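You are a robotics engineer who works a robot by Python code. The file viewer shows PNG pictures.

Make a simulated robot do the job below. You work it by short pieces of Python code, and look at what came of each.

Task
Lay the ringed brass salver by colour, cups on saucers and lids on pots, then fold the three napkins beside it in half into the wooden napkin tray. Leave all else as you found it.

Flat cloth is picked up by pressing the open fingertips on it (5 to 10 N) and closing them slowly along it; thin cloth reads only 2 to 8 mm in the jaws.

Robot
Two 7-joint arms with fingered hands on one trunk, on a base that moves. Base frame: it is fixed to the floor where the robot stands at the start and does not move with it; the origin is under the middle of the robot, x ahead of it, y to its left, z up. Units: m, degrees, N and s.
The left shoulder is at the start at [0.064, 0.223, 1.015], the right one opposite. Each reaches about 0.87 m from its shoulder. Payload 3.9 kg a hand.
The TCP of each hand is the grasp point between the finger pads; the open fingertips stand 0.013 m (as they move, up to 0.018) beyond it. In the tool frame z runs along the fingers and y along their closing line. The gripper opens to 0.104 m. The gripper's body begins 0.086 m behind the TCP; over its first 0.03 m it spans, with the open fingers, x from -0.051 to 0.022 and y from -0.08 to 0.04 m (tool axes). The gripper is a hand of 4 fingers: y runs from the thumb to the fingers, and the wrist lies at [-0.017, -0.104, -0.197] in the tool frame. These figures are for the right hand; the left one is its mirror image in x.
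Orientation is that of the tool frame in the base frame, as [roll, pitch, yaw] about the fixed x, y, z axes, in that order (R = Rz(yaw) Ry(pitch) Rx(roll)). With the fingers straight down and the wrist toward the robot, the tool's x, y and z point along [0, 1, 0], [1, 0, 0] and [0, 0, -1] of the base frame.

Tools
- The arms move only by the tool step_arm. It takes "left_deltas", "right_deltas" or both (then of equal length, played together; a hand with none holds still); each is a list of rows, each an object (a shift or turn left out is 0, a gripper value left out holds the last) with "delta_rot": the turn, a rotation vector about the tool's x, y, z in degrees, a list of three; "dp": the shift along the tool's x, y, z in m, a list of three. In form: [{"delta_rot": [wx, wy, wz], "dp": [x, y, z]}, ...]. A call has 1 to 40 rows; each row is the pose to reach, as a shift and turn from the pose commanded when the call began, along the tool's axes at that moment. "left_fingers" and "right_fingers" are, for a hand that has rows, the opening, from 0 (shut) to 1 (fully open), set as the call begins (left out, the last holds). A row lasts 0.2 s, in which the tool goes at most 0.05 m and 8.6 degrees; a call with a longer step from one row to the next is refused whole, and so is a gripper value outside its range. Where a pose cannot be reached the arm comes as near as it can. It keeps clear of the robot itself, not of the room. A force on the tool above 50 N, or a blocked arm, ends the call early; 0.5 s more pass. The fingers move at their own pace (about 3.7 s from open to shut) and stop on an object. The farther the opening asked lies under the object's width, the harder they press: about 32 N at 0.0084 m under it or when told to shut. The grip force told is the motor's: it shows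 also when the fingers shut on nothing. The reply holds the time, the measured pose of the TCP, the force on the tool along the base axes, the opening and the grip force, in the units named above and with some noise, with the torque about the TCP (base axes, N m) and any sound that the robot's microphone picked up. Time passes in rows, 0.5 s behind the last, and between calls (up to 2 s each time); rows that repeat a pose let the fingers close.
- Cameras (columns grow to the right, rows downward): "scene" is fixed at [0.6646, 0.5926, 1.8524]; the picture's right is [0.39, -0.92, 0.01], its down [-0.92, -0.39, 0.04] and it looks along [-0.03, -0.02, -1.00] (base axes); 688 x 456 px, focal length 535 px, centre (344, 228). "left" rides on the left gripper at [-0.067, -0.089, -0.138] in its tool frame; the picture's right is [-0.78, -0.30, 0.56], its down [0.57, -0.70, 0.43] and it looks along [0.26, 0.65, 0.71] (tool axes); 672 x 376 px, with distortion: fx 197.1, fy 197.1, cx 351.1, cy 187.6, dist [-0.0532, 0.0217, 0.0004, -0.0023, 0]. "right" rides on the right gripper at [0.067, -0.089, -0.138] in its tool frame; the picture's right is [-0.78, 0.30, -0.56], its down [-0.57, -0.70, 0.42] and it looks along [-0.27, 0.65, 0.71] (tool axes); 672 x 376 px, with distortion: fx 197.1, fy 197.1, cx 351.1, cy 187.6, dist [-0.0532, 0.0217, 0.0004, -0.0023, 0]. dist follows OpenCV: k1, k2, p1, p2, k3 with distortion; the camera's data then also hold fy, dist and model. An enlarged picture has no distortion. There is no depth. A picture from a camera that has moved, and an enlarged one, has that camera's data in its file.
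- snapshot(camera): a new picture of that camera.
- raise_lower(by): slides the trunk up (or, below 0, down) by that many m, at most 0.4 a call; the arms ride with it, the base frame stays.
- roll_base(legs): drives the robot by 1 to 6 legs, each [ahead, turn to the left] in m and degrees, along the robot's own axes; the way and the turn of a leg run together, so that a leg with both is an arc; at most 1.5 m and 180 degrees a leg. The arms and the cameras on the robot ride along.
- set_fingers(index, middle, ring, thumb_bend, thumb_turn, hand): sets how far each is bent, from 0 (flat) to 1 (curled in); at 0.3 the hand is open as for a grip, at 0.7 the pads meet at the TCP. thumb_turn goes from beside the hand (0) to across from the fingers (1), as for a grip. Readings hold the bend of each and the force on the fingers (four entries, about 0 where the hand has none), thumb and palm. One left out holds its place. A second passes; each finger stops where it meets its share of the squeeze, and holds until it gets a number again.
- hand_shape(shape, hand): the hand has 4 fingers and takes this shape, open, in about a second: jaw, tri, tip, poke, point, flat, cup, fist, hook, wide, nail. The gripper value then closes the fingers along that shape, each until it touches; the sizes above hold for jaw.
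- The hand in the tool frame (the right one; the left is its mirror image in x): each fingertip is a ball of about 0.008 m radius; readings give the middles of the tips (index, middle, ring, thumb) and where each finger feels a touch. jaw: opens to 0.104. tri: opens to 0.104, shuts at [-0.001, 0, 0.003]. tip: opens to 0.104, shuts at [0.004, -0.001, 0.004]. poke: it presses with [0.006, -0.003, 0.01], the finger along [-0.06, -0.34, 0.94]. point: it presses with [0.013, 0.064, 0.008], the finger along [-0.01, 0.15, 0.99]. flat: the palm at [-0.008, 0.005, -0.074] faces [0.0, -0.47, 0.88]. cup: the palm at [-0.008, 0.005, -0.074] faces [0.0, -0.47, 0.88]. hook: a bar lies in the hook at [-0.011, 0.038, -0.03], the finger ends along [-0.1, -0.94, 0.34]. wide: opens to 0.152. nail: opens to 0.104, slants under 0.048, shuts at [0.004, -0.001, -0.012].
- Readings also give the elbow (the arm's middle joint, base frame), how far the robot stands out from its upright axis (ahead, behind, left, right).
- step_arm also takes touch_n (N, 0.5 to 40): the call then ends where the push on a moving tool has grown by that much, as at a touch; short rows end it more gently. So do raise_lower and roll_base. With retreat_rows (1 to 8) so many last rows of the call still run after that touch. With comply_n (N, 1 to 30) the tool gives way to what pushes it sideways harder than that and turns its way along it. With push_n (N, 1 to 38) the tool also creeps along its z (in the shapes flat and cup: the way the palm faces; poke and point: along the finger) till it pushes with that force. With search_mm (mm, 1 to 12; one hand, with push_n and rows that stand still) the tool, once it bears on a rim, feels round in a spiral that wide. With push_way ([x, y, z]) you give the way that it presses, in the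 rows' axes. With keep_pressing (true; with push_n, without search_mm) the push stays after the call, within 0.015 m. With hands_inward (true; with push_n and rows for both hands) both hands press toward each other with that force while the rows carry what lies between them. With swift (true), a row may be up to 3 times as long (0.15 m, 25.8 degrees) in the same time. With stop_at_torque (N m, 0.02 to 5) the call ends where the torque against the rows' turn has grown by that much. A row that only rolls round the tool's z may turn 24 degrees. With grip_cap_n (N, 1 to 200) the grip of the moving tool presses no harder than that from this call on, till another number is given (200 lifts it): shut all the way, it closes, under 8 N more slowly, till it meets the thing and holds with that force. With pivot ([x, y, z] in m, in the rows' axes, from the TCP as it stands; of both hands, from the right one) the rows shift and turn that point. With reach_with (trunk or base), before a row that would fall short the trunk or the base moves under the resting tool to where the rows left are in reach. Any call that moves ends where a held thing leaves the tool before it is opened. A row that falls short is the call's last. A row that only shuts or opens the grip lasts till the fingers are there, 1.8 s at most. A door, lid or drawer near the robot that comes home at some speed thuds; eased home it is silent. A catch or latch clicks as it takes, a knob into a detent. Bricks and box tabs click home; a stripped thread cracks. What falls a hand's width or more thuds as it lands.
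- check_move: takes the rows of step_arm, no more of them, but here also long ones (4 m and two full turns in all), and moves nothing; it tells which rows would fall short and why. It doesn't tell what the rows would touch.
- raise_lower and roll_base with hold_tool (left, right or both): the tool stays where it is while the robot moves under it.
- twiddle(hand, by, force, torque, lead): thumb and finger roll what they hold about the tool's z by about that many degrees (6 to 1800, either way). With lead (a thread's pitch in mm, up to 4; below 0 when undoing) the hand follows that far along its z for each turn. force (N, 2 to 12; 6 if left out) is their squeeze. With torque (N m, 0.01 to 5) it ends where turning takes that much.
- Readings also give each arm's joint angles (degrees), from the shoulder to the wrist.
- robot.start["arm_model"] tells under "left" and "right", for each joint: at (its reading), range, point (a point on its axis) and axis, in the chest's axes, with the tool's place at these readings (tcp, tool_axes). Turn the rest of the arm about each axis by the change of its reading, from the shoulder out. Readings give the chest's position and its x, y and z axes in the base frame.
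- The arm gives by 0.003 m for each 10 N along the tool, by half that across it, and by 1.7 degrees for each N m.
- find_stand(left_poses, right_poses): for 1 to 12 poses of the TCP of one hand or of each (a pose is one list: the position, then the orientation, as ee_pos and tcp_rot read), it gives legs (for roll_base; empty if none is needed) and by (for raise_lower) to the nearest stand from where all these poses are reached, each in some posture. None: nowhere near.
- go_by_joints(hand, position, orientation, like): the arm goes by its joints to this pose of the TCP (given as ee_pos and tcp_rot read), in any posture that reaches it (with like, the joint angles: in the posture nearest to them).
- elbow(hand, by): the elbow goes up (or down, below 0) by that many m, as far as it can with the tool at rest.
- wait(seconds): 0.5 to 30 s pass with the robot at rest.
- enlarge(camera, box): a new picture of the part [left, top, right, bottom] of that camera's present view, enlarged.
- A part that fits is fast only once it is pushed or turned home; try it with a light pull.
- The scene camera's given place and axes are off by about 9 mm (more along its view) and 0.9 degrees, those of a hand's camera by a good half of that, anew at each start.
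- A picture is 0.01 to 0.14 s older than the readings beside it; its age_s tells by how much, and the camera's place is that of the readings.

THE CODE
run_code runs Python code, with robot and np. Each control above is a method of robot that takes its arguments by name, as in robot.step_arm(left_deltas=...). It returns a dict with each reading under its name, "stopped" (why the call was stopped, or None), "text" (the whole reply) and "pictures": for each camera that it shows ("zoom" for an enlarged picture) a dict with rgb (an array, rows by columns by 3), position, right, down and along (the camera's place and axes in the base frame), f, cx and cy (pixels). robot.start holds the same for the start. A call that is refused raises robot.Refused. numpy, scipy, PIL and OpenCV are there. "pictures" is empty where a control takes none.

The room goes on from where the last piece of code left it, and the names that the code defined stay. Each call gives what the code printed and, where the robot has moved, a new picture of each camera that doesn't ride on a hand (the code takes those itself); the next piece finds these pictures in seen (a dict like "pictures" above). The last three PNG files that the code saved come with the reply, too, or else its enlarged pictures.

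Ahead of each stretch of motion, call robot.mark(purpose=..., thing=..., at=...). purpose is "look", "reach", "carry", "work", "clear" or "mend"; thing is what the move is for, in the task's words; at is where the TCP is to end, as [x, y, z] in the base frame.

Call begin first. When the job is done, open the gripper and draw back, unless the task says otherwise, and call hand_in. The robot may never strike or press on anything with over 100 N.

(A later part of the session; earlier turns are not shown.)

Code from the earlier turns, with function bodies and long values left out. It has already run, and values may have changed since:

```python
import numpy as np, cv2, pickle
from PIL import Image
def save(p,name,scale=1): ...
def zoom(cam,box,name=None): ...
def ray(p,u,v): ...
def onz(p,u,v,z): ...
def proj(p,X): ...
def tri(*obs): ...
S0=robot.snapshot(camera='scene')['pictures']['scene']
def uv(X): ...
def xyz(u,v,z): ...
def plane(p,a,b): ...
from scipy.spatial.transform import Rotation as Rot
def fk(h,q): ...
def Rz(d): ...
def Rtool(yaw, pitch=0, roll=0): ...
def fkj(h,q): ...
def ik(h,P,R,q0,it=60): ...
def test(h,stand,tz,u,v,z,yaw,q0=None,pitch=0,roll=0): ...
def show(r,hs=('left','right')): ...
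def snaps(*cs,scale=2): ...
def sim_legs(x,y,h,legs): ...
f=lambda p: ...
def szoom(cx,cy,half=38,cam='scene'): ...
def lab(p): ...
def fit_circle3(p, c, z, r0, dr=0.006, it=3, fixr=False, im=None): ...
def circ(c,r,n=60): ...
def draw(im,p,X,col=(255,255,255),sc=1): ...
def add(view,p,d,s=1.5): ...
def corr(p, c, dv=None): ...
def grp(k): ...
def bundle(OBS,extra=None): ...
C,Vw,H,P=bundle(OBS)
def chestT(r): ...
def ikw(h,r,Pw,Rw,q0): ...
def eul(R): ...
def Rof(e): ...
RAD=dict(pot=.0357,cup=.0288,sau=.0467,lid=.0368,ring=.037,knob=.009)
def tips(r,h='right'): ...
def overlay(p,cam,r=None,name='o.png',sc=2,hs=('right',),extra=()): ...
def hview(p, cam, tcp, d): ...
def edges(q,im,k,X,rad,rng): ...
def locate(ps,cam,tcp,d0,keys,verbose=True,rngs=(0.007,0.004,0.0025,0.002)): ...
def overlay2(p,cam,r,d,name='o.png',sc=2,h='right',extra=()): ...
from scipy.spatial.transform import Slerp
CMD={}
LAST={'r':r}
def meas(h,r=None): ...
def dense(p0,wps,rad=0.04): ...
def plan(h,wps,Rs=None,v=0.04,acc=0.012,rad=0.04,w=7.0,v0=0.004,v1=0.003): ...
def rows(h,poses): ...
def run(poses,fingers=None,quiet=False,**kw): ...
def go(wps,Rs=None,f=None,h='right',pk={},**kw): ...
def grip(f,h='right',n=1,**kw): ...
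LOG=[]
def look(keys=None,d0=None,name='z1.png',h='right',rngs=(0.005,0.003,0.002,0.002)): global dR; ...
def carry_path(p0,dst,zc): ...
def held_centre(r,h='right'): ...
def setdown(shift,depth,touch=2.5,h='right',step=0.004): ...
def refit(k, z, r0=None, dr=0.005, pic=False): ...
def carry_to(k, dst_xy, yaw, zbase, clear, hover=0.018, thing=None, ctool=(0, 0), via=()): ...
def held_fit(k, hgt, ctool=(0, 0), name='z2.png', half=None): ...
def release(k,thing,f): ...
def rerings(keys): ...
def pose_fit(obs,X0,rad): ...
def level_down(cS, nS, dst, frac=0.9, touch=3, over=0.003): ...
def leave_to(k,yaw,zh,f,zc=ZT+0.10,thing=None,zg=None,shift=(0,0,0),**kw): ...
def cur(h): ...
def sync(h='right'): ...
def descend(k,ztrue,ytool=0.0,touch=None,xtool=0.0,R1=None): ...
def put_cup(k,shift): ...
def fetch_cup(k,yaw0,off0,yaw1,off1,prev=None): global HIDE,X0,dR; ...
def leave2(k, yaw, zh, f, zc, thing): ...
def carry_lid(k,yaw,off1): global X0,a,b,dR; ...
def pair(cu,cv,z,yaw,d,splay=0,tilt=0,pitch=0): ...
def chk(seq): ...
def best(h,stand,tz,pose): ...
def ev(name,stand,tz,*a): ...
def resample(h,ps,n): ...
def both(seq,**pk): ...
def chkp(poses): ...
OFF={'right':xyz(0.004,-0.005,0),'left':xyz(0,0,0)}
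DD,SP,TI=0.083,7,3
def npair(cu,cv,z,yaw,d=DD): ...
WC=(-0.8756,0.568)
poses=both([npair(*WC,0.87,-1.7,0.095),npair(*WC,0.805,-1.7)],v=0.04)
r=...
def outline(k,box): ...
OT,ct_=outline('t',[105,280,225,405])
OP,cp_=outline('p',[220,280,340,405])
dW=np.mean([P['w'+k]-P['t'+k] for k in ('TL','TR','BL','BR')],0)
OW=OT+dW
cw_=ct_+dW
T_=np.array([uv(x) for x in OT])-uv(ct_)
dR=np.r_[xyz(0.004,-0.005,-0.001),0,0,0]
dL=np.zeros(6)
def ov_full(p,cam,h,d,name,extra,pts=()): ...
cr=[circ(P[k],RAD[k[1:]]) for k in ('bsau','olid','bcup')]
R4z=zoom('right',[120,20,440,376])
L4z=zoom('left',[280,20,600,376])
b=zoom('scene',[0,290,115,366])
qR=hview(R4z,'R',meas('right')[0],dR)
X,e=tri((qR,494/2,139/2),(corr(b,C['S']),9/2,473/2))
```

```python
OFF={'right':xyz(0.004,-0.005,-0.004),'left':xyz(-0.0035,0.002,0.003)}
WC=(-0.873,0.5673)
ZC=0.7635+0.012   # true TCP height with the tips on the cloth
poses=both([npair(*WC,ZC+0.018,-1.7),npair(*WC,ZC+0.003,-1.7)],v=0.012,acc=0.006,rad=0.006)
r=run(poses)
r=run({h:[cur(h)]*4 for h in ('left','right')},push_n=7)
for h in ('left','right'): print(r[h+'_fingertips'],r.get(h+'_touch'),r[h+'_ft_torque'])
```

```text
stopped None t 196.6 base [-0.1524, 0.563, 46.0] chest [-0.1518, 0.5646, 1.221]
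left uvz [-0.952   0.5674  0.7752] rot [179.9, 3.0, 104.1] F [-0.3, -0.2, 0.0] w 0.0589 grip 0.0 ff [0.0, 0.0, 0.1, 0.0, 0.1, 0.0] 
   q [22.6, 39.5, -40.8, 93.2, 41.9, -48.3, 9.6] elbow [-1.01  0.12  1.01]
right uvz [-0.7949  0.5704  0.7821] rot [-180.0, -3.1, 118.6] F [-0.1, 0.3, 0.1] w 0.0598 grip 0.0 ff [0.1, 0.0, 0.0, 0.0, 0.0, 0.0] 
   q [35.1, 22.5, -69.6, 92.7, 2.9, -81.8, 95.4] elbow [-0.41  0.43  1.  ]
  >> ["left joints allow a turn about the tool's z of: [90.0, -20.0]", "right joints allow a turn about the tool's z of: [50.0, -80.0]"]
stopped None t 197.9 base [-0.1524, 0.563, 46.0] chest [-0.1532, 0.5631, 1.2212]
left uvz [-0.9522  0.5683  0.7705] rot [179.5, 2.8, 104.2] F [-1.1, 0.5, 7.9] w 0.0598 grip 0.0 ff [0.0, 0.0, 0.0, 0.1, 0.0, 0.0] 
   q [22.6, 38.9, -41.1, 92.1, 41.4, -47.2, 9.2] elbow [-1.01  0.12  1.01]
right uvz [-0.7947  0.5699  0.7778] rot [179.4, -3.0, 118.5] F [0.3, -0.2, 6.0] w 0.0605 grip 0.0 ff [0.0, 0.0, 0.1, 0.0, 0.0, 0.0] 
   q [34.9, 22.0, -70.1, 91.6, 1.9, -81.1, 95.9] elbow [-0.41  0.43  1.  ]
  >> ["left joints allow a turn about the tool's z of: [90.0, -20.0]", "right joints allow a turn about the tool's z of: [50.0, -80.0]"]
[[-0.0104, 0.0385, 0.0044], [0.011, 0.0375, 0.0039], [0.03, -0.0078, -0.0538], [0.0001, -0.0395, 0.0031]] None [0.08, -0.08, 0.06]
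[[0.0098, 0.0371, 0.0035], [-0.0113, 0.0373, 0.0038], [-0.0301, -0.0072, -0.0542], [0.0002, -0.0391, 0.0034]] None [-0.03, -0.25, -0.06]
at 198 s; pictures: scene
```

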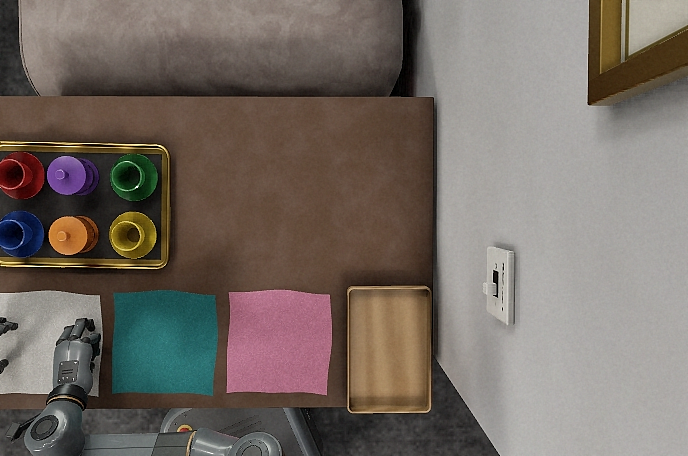

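```python
def cop(r,h,bias=(0,0,0)):
    F=np.array(r[h+'_force']);t=np.array(r[h+'_ft_torque'])-bias;Rm=Rof(r[h+'_tcp_rot'])
    t=t-np.cross([0,0,-0.012],F)
    return (Rm.T@np.array([-t[1],t[0],0])/max(F[2],0.5))[:2].round(4)
def pitched(h,deg): p,R=cur(h);return (p,R@Rot.from_euler('x',-deg,degrees=True).as_matrix())
print([cop(r,h) for h in ('left','right')])
r=run({'left':[pitched('left',0.3)]*3,'right':[pitched('right',1.3)]*3},push_n=7)
for h in ('left','right'): print(h,cop(r,h),r[h+'_ft_torque'])
```

```text
[array([0.0062, 0.0137]), array([-0.0236,  0.0339])]
stopped None t 199.0 base [-0.1524, 0.563, 46.0] chest [-0.1532, 0.5628, 1.2212]
left uvz [-0.9524  0.568   0.7708] rot [179.5, 2.8, 104.2] F [-1.0, 0.2, 8.7] w 0.0634 grip 2.8 ff [0.0, 0.0, 0.0, 0.1, 0.1, 0.0] 
   q [22.6, 38.9, -41.0, 92.2, 41.4, -47.4, 9.3] elbow [-1.01  0.12  1.01]
right uvz [-0.7947  0.5696  0.778 ] rot [178.6, -3.1, 118.5] F [0.0, -0.2, 7.3] w 0.0602 grip 0.1 ff [0.0, 0.1, 0.1, 0.0, 0.1, 0.0] 
   q [34.8, 22.0, -70.4, 91.5, 0.9, -81.2, 96.4] elbow [-0.41  0.43  1.  ]
  >> ["left joints allow a turn about the tool's z of: [90.0, -20.0]", "right joints allow a turn about the tool's z of: [60.0, -90.0]"]
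left [ 0.0056 -0.0138] [0.02, 0.14, 0.09]
right [-0.0133 -0.015 ] [-0.14, 0.05, -0.05]
at 199 s; pictures: scene
```

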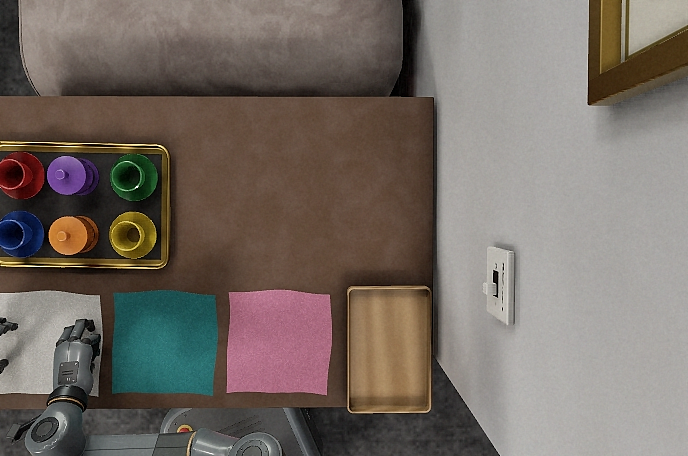

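```python
robot.mark(purpose='work',thing='white napkin',at=meas('right')[0].tolist())
r=run({h:[cur(h)]*4 for h in ('left','right')},{'left':0,'right':0},push_n=7,grip_cap_n=200)
for h in ('left','right'): print(h,r[h+'_fingertips'],r.get(h+'_touch'),cop(r,h))
L5,R5=snaps('left','right')
b=zoom('scene',[0,280,150,410]);save(b,'z1.png',1.5)
```

```text
stopped stopped in row 1 (left hand): the held thing left the tool; the commanded pose is now the measured one t 200.2 base [-0.1524, 0.563, 46.0] chest [-0.1524, 0.5634, 1.2208]
left uvz [-0.9518  0.5684  0.77  ] rot [179.6, 3.0, 104.2] F [-1.5, -0.5, 6.4] w 0.0096 grip 0.1 ff [0.0, 0.0, 0.0, 0.1, 0.8, 0.0] 
   q [22.6, 38.9, -41.1, 92.2, 41.6, -47.4, 9.2] elbow [-1.01  0.12  1.01]
right uvz [-0.7951  0.5702  0.7785] rot [178.6, -3.0, 118.5] F [0.0, 0.3, 0.7] w 0.0454 grip 0.1 ff [0.0, 0.0, 0.1, 0.0, 0.0, 0.0] 
   q [34.8, 22.0, -70.4, 91.7, 1.0, -81.4, 96.3] elbow [-0.41  0.43  1.  ]
  >> ["left joints allow a turn about the tool's z of: [90.0, -20.0]", "right joints allow a turn about the tool's z of: [60.0, -90.0]", 'stopped in row 1 (left hand): the held thing left the tool; the commanded pose is now the measured one']
left [[-0.0082, 0.0151, 0.0035], [0.0117, 0.0108, 0.0033], [0.03, -0.0078, -0.0538], [0.0003, -0.0104, 0.0016]] [None, None, None, [-0.0046, -0.0139, 0.0133]] [0.007  0.0079]
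right [[0.0082, 0.0225, 0.0049], [-0.0118, 0.0288, 0.0037], [-0.0301, -0.0072, -0.0542], [0.0007, -0.0378, 0.0036]] None [-0.0489 -0.0103]
at 200 s; pictures: scene, left.png, right.png, z1.png
```

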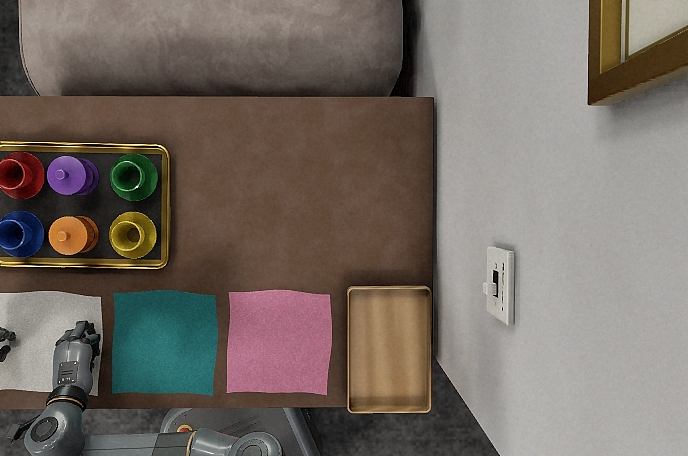

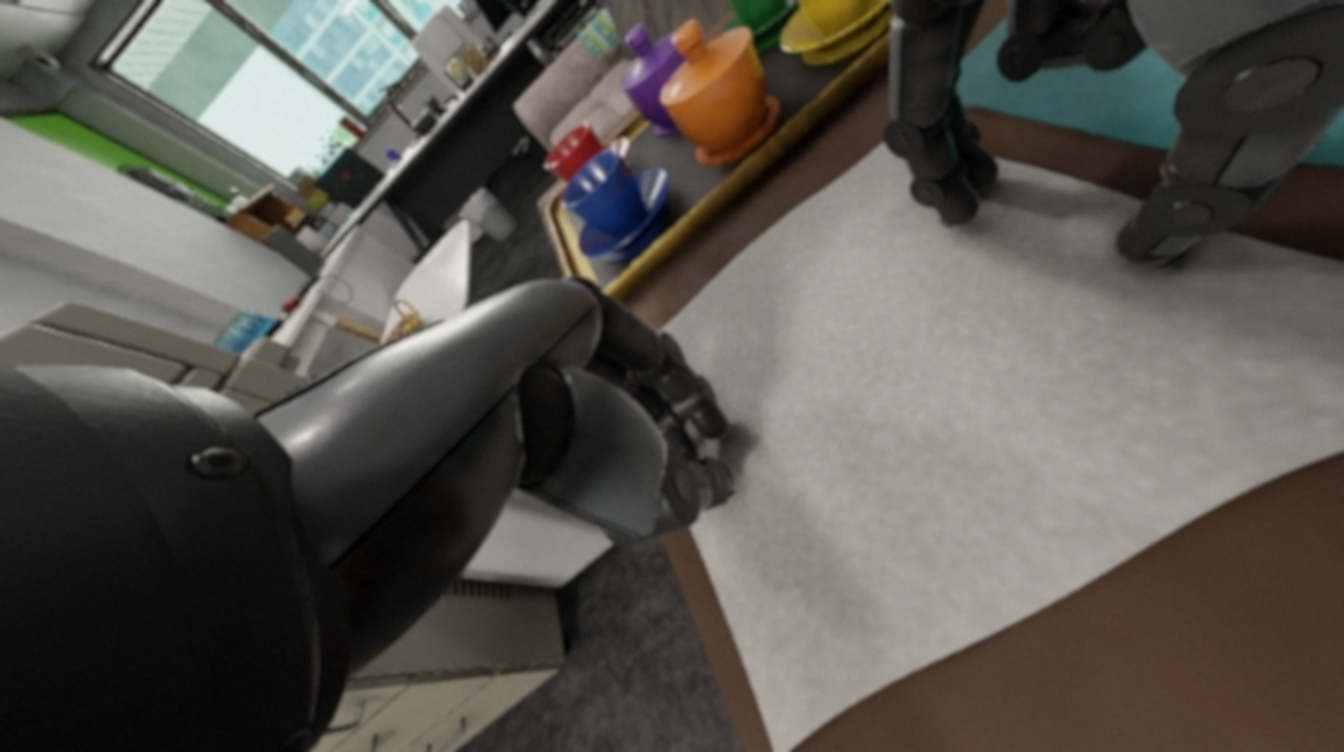

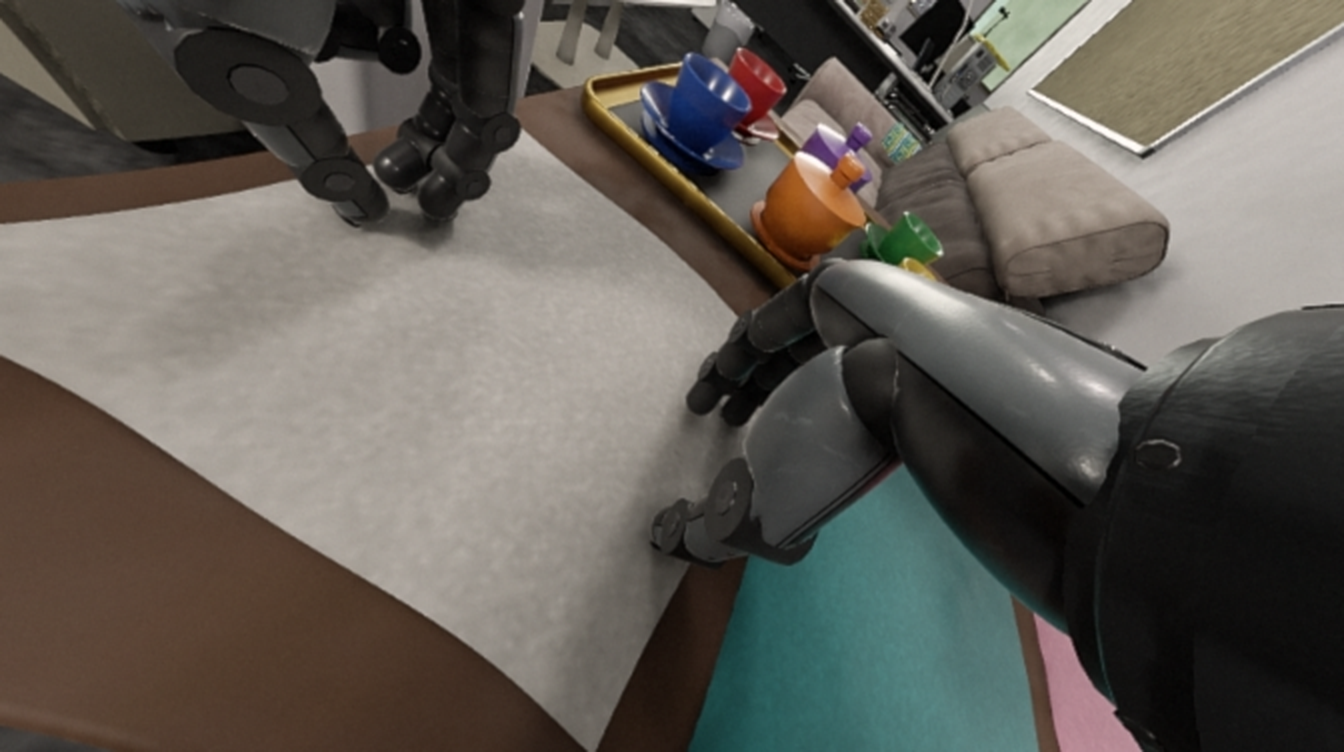

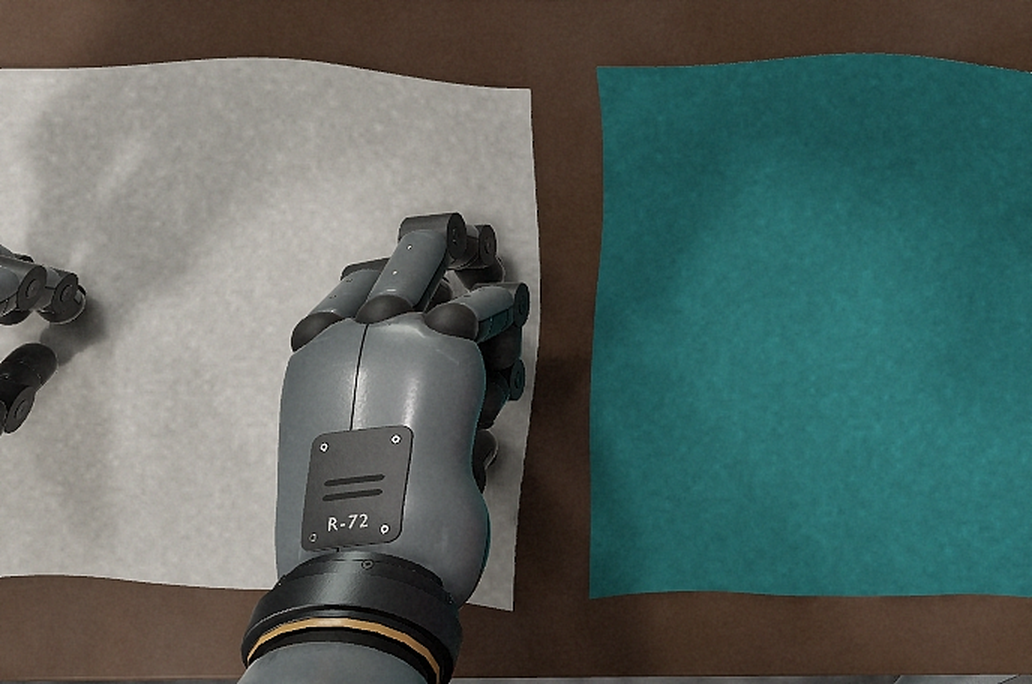

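```python
a=zoom('right',[130,40,270,140]);save(a,'z1.png',2)
a=zoom('left',[430,50,630,160]);save(a,'z2.png',2)
a=zoom('right',[290,160,400,300]);save(a,'z3.png',2)
print(r['text'])
```

```text
clock: 200.2
left_ee_pos: [0.1513, 1.0982, 0.77]
left_tcp_rot: [179.6, 3.0, 104.2]
left_force: [-1.5, -0.5, 6.4]
left_ft_torque: [0.05, -0.02, 0.04]
left_width: 0.0096
left_finger_force: 0.1
left_shape: tri
left_bend: [0.65, 0.68, 0.95, 0.68, 1.0]
left_finger forces: [0.0, 0.0, 0.0, 0.1, 0.8, 0.0]
left_fingertips: [[-0.0082, 0.0151, 0.0035], [0.0117, 0.0108, 0.0033], [0.03, -0.0078, -0.0538], [0.0003, -0.0104, 0.0016]]
left_touch: [-, -, -, [-0.0046, -0.0139, 0.0133]]
left_joint angles: [22.6, 38.9, -41.1, 92.2, 41.6, -47.4, 9.2]
left_elbow: [-0.283, 0.9759, 1.0139]
right_ee_pos: [0.2142, 0.9547, 0.7785]
right_tcp_rot: [178.6, -3.0, 118.5]
right_force: [0.0, 0.3, 0.7]
right_ft_torque: [-0.03, -0.01, -0.04]
right_width: 0.0454
right_finger_force: 0.1
right_shape: tri
right_bend: [0.59, 0.54, 0.95, 0.48, 1.0]
right_finger forces: [0.0, 0.0, 0.1, 0.0, 0.0, 0.0]
right_fingertips: [[0.0082, 0.0225, 0.0049], [-0.0118, 0.0288, 0.0037], [-0.0301, -0.0072, -0.0542], [0.0007, -0.0378, 0.0036]]
right_joint angles: [34.8, 22.0, -70.4, 91.7, 1.0, -81.4, 96.3]
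right_elbow: [0.2319, 0.5479, 1.0011]
left joints allow a turn about the tool's z of: [90.0, -20.0]
right joints allow a turn about the tool's z of: [60.0, -90.0]
trunk travel left (down, up): [-0.674, 0.266]
robot x, y, heading: [-0.1524, 0.563, 46.0]
stands out: [0.66, 0.24, 0.46, 0.35]
chest position: [-0.1524, 0.5634, 1.2208]
chest axes: [[0.696, 0.7181, 0.0006], [-0.7181, 0.696, 0.0002], [-0.0003, -0.0006, 1.0]]
stopped in row 1 (left hand): the held thing left the tool; the commanded pose is now the measured one
at 200 s; pictures: z1.png, z2.png, z3.png
```

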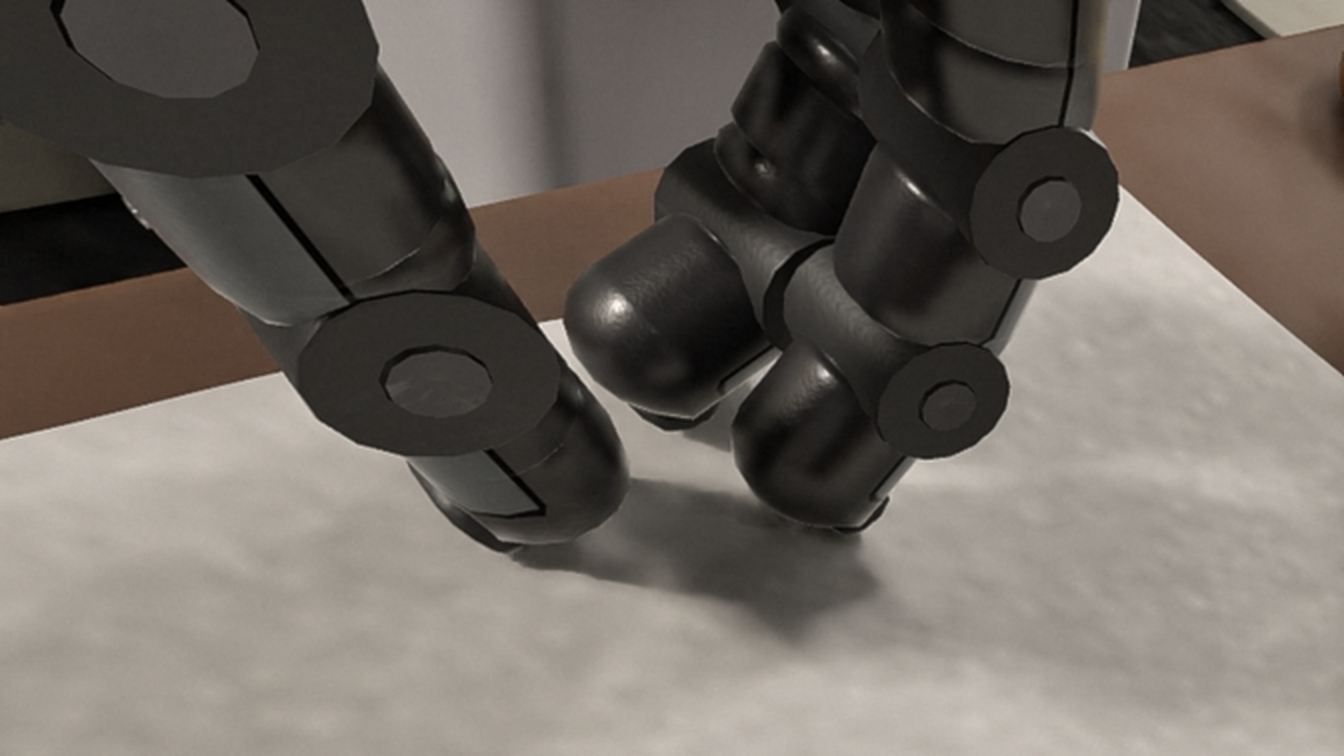

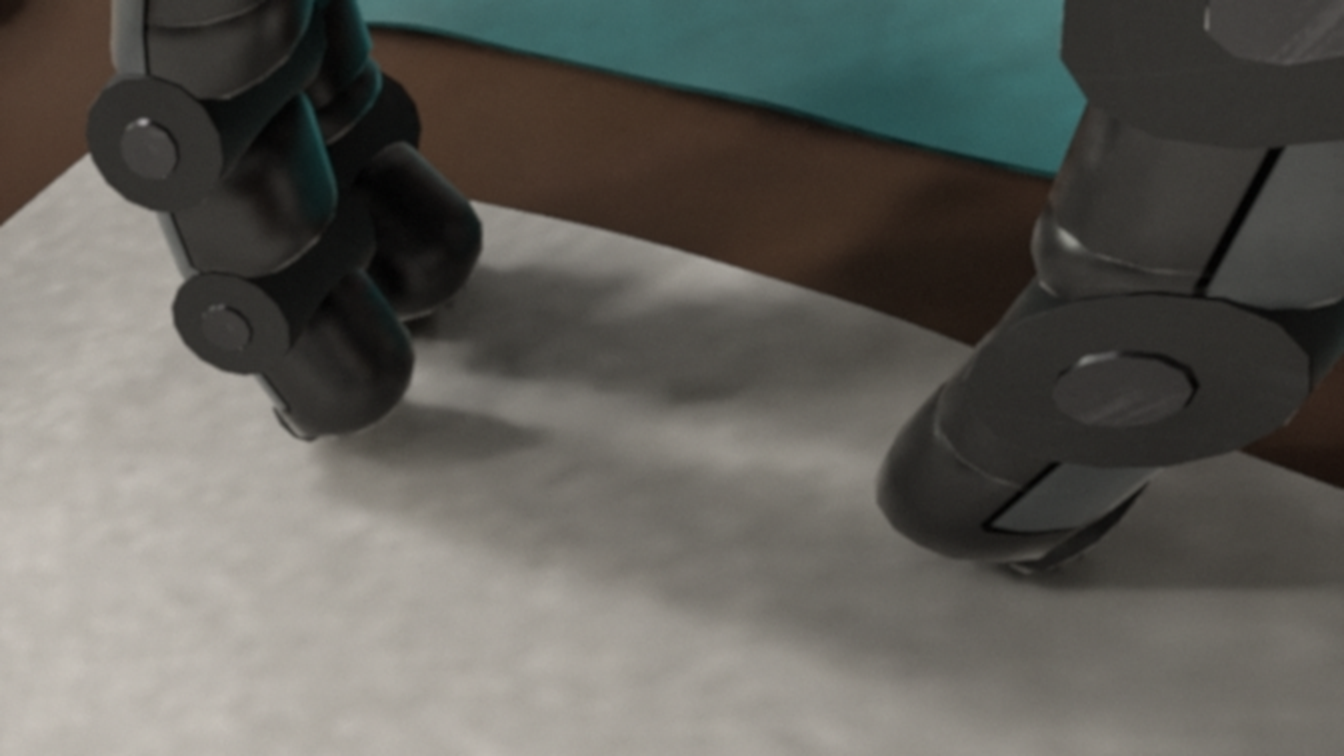

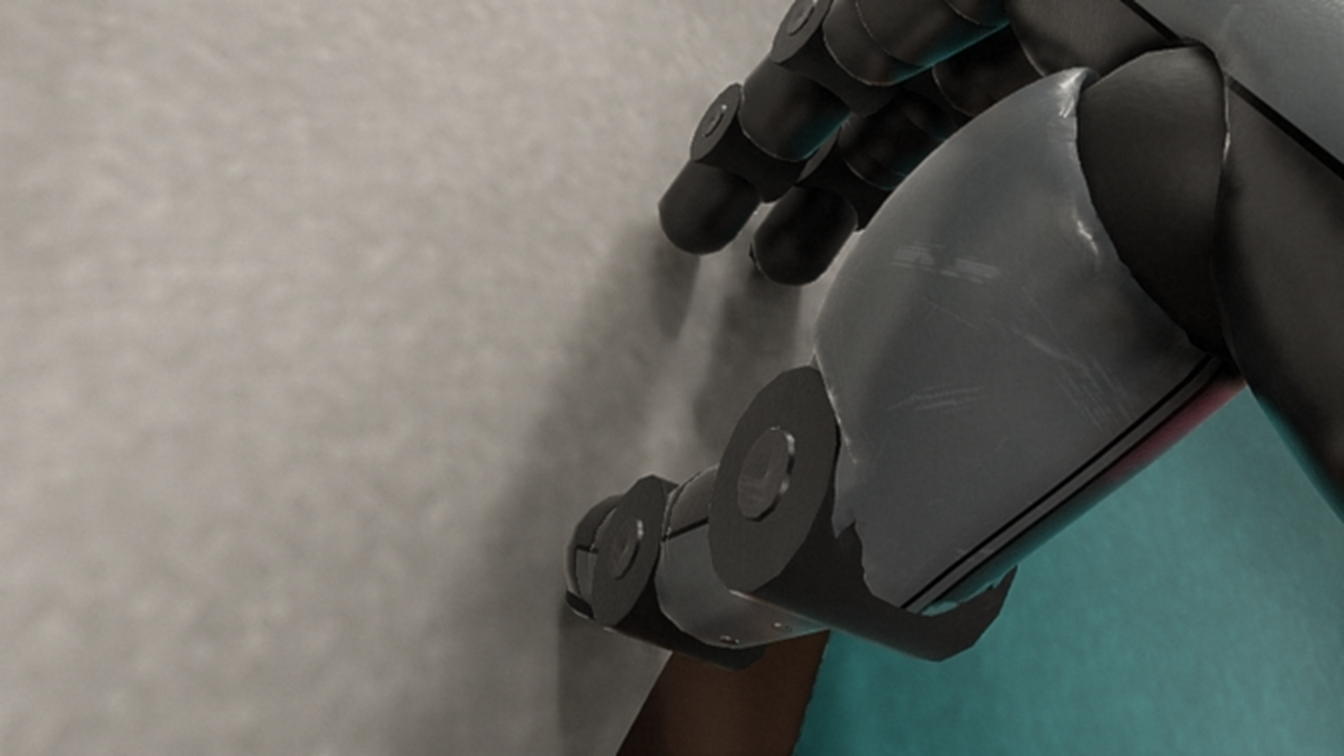

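```python
robot.mark(purpose='mend',thing='white napkin',at=npair(*WC,ZC,-1.7)['right'][0].tolist())
PIT={'right':1.0,'left':0.2}
def npair(cu,cv,z,yaw,d=DD):
    pp=pair(cu,cv,z,yaw,d,SP,TI);return {h:(p-OFF[h],R@Rot.from_euler('x',-PIT[h],degrees=True).as_matrix()) for h,(p,R) in pp.items()}
WC=(-0.873,0.5665)
up=npair(*WC,ZC+0.004,-1.7)
r=run({h:[up[h]] for h in up},quiet=True)
r=run({h:[up[h]]*8 for h in up},{'left':1,'right':1})
print(r['left_fingertips'],r['right_fingertips'])
BIAS={h:np.array(r[h+'_ft_torque']) for h in up};print(BIAS)
if min(r['left_width'],r['right_width'])>0.093:
    r=run({h:[cur(h)]*5 for h in up},push_n=7)
    for h in up: print(h,cop(r,h,BIAS[h]),r[h+'_fingertips'],r.get(h+'_touch'))
a=zoom('right',[60,30,290,150]);save(a,'z1.png',2)
a=zoom('left',[420,40,672,170]);save(a,'z2.png',2)
```

```text
>> ["left joints allow a turn about the tool's z of: [90.0, -20.0]", "right joints allow a turn about the tool's z of: [60.0, -90.0]"]
stopped None t 203.5 base [-0.1524, 0.563, 46.0] chest [-0.1518, 0.5643, 1.2209]
left uvz [-0.9528  0.5662  0.7765] rot [179.9, 3.0, 104.2] F [-0.1, 0.0, 0.0] w 0.1027 grip 0.0 ff [0.1, 0.0, 0.0, 0.0, 0.0, 0.0] 
   q [22.4, 39.7, -40.6, 93.6, 41.9, -48.5, 9.6] elbow [-1.01  0.12  1.02]
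right uvz [-0.7944  0.5689  0.7831] rot [178.7, -3.0, 118.5] F [-0.1, 0.2, -0.1] w 0.1037 grip 0.0 ff [0.1, 0.0, 0.0, 0.0, 0.1, 0.0] 
   q [34.6, 22.3, -70.0, 92.9, 1.0, -82.2, 96.0] elbow [-0.41  0.43  1.  ]
  >> ["left joints allow a turn about the tool's z of: [90.0, -20.0]", "right joints allow a turn about the tool's z of: [60.0, -90.0]"]
[[-0.012, 0.0575, 0.0029], [0.0101, 0.06, 0.0041], [0.03, -0.0078, -0.0538], [-0.0001, -0.0597, 0.0013]] [[0.0122, 0.0588, 0.0035], [-0.0109, 0.0598, 0.0042], [-0.0301, -0.0072, -0.0542], [-0.0005, -0.0603, 0.002]]
{'left': array([ 0.01, -0.03,  0.  ]), 'right': array([-0.02, -0.01, -0.04])}
stopped None t 204.7 base [-0.1524, 0.563, 46.0] chest [-0.1533, 0.5629, 1.2211]
left uvz [-0.952   0.5665  0.7692] rot [179.2, 2.8, 104.2] F [-1.4, 0.3, 5.6] w 0.1027 grip 0.0 ff [0.0, 0.4, 0.0, 0.0, 0.1, 0.0] 
   q [22.1, 39.0, -40.9, 92.4, 41.2, -46.8, 9.2] elbow [-1.01  0.12  1.01]
right uvz [-0.7944  0.5689  0.7762] rot [178.3, -3.0, 118.5] F [-0.5, -1.0, 6.2] w 0.097 grip 0.0 ff [0.0, 0.0, 0.1, 0.0, 0.1, 0.0] 
   q [34.4, 21.8, -70.5, 91.4, 0.2, -81.1, 96.5] elbow [-0.41  0.43  1.  ]
  >> ["left joints allow a turn about the tool's z of: [90.0, -20.0]", "right joints allow a turn about the tool's z of: [50.0, -90.0]"]
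left [0.0102 0.0591] [[-0.012, 0.0575, 0.0029], [0.0101, 0.06, 0.0041], [0.03, -0.0078, -0.0538], [-0.0001, -0.0597, 0.0013]] [None, [0.0158, 0.0629, 0.0122], None, None]
right [-0.0025  0.0493] [[0.0122, 0.0588, 0.0035], [-0.0111, 0.0602, 0.0032], [-0.0301, -0.0072, -0.0542], [-0.0005, -0.0603, 0.002]] None
at 205 s; pictures: scene, z1.png, z2.png
```

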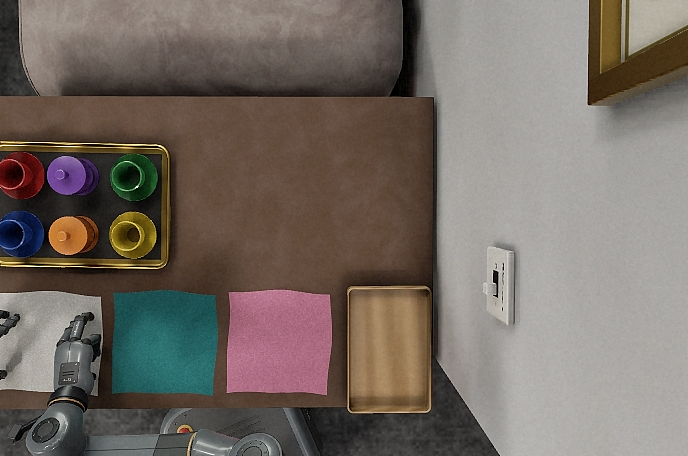

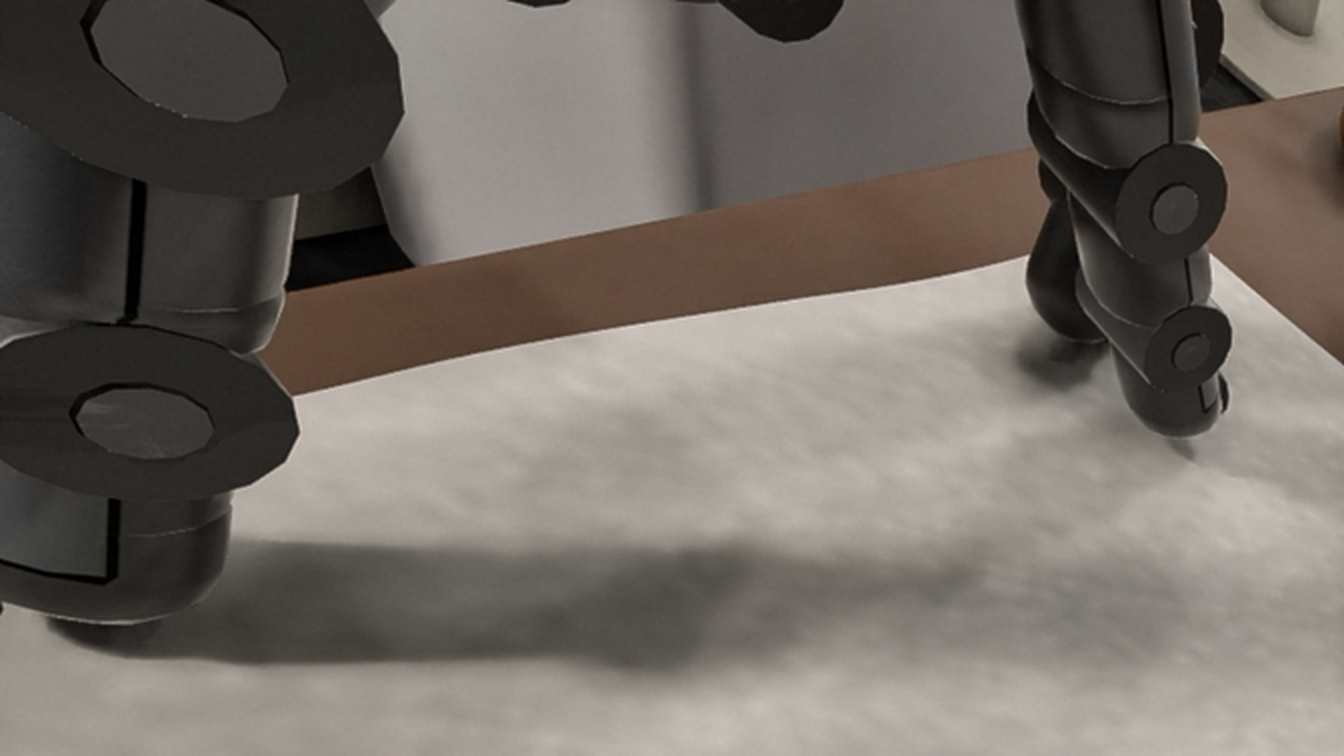

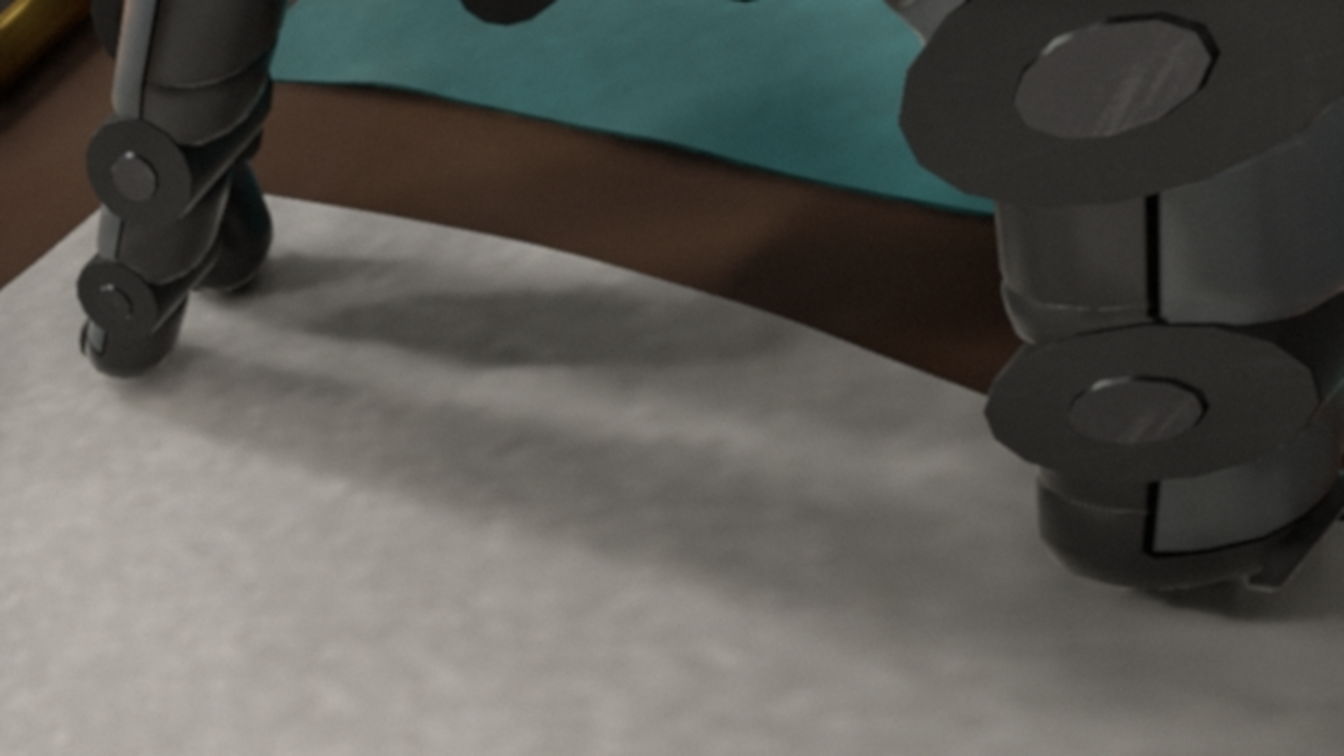

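```python
qs=corr(S0,C['S']);t0,R0t=LOG[0][0],LOG[0][1]
cam0=xyz(-0.5482+0.005,0.9805-0.008,0.8936)+Rtool(0)@[.0679,-.0887,-.1376];print('camera centre px',proj(qs,cam0),'mm per px',(1.8524-cam0[2])/534.6*1000)
def tipped(h,pitch,tilt):
    p,R=cur(h);s=1 if h=='right' else -1
    return (p,R@Rot.from_euler('xy',[-pitch,s*tilt],degrees=True).as_matrix())
r=run({'left':[tipped('left',1.0,-2.0)]*4,'right':[tipped('right',0.8,-2.0)]*4},push_n=7)
for h in up: print(h,cop(r,h,BIAS[h]),r[h+'_fingertips'],r.get(h+'_touch'))
a=zoom('right',[60,30,290,150]);save(a,'z1.png',2)
a=zoom('left',[420,40,672,170]);save(a,'z2.png',2)
```

```text
camera centre px [[122.9528 182.8432]] mm per px 1.5361017583239809
stopped None t 206.3 base [-0.1524, 0.563, 46.0] chest [-0.1531, 0.5627, 1.2209]
left uvz [-0.9515  0.5673  0.7685] rot [178.4, 1.0, 104.2] F [-0.8, -0.8, 7.4] w 0.103 grip 0.1 ff [0.1, 0.0, 0.0, 0.0, 0.3, 0.0] 
   q [21.4, 38.6, -41.2, 92.8, 37.9, -46.1, 10.3] elbow [-1.01  0.12  1.01]
right uvz [-0.7944  0.5682  0.7759] rot [177.8, -1.3, 118.5] F [-0.5, -0.8, 5.6] w 0.0938 grip 0.1 ff [0.0, 0.0, 0.0, 0.0, 0.0, 0.1] 
   q [35.0, 20.9, -71.1, 90.3, 0.1, -82.6, 96.0] elbow [-0.42  0.43  1.  ]
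  >> ["left joints allow a turn about the tool's z of: [90.0, -20.0]", "right joints allow a turn about the tool's z of: [50.0, -90.0]"]
left [ 0.0085 -0.0007] [[-0.012, 0.0575, 0.0029], [0.0111, 0.0588, 0.0036], [0.03, -0.0078, -0.0538], [0.0008, -0.0607, 0.0016]] [None, None, None, [-0.0008, -0.0613, 0.0085]]
right [-0.0023  0.004 ] [[0.0122, 0.0588, 0.0035], [-0.0103, 0.0615, 0.0038], [-0.0301, -0.0072, -0.0542], [0.0, -0.0599, -0.0009]] None
at 207 s; pictures: scene, z1.png, z2.png
```

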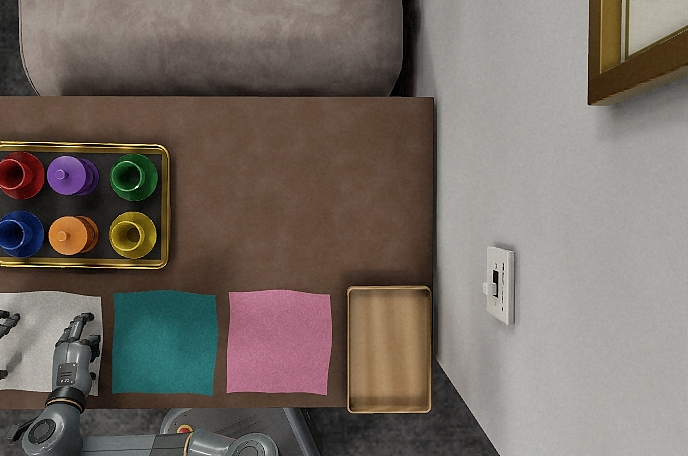

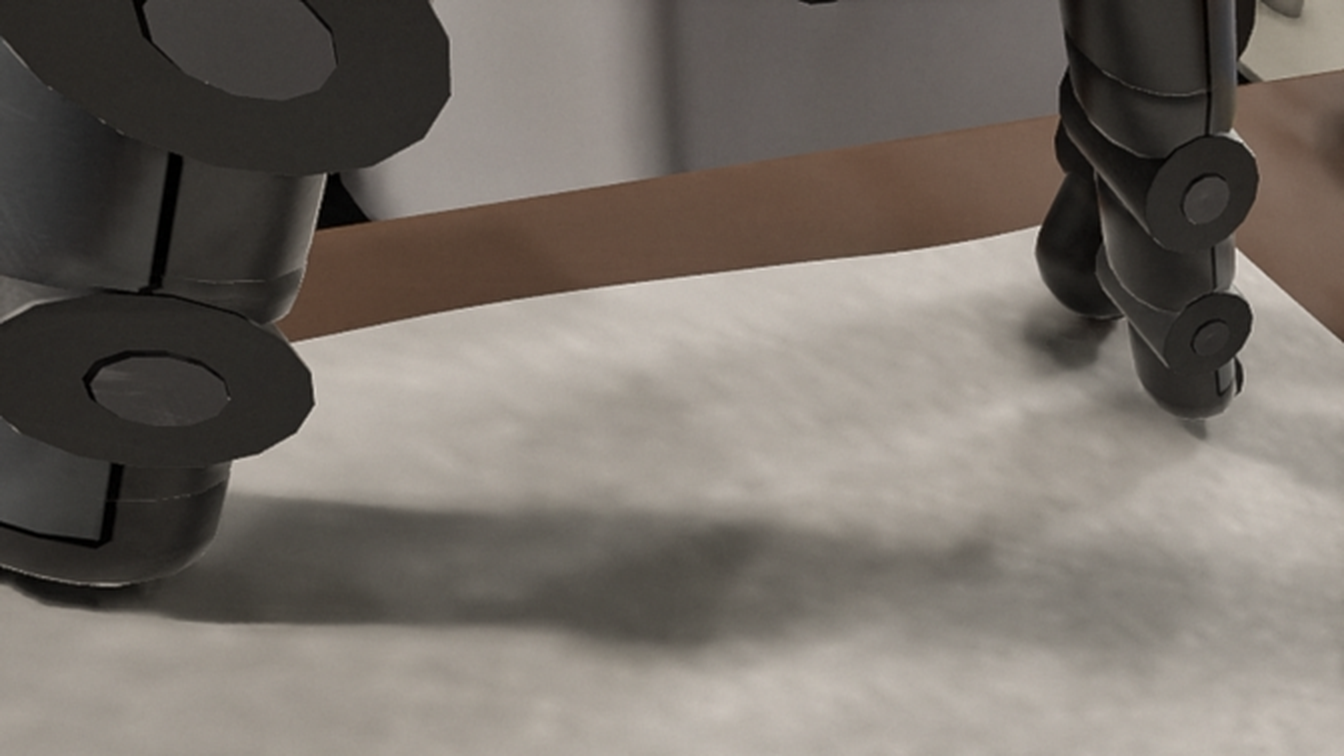

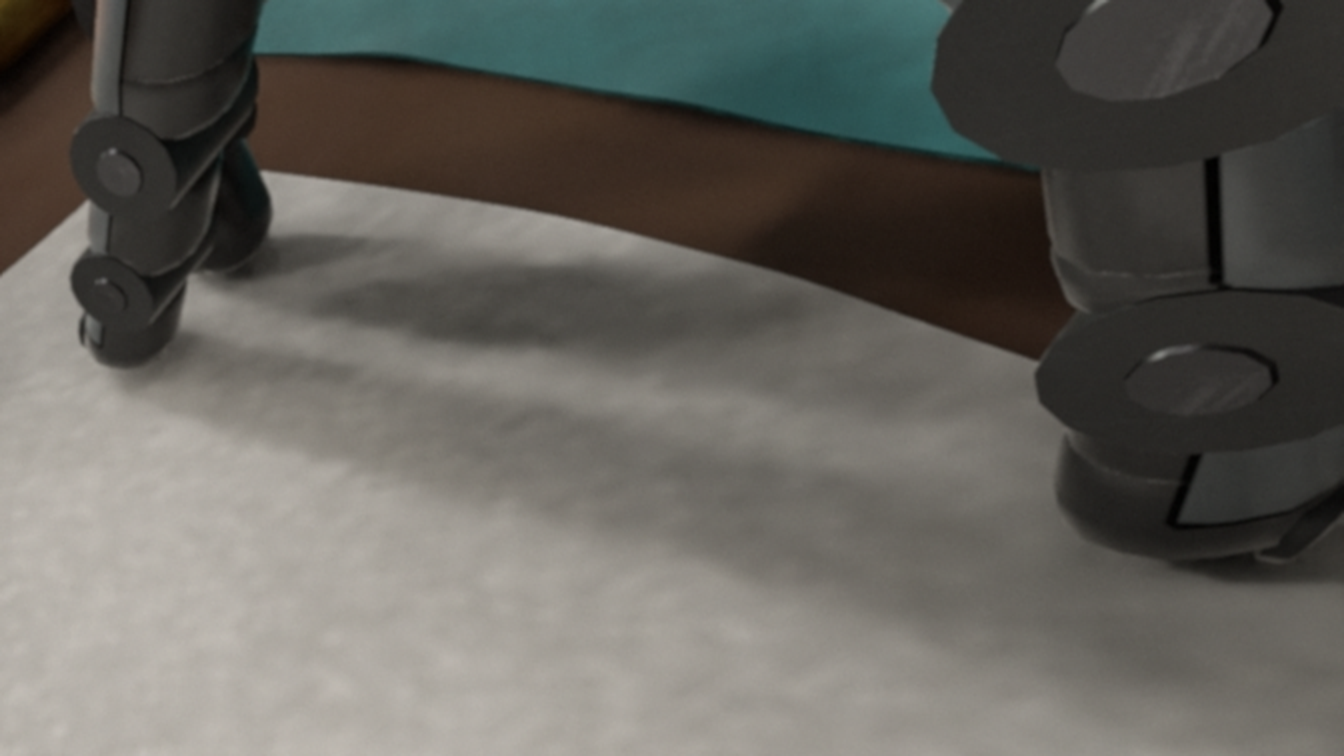

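```python
robot.mark(purpose='work',thing='white napkin',at=meas('right')[0].tolist())
r=run({h:[cur(h)]*2 for h in up},{'left':0.72,'right':0.72},push_n=7)
for h in up: print(h,cop(r,h,BIAS[h]),r[h+'_fingertips'],r.get(h+'_touch'))
a=zoom('right',[60,30,400,300]);save(a,'z1.png',2)
a=zoom('left',[300,40,672,300]);save(a,'z2.png',2)
```

```text
stopped None t 208.7 base [-0.1523, 0.5631, 45.9] chest [-0.1521, 0.5637, 1.2209]
left uvz [-0.951   0.5686  0.7696] rot [178.5, 0.8, 104.1] F [1.7, 1.2, 4.1] w 0.0253 grip 2.8 ff [0.1, 0.1, 0.0, 0.0, 0.7, 0.0] 
   q [21.3, 38.7, -41.2, 93.2, 37.5, -46.5, 10.5] elbow [-1.01  0.12  1.01]
right uvz [-0.795   0.571   0.7764] rot [177.7, -1.2, 118.2] F [1.3, 0.3, 6.1] w 0.0272 grip 2.8 ff [0.0, 0.0, 0.1, 0.0, 0.0, 0.1] 
   q [35.2, 20.7, -70.9, 90.2, 0.1, -82.9, 96.0] elbow [-0.42  0.43  1.  ]
  >> ["left joints allow a turn about the tool's z of: [100.0, -20.0]", "right joints allow a turn about the tool's z of: [50.0, -90.0]"]
left [-0.004   0.0215] [[-0.0082, 0.0164, 0.0029], [0.0113, 0.0207, 0.003], [0.0297, -0.007, -0.062], [-0.0008, -0.016, 0.0012]] [None, None, None, [-0.0051, -0.0187, 0.0121]]
right [0.0048 0.0071] [[0.0087, 0.0199, 0.0025], [-0.0111, 0.0211, 0.0031], [-0.0301, -0.0074, -0.0619], [0.0005, -0.0132, 0.001]] None
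at 209 s; pictures: scene, z1.png, z2.png
```

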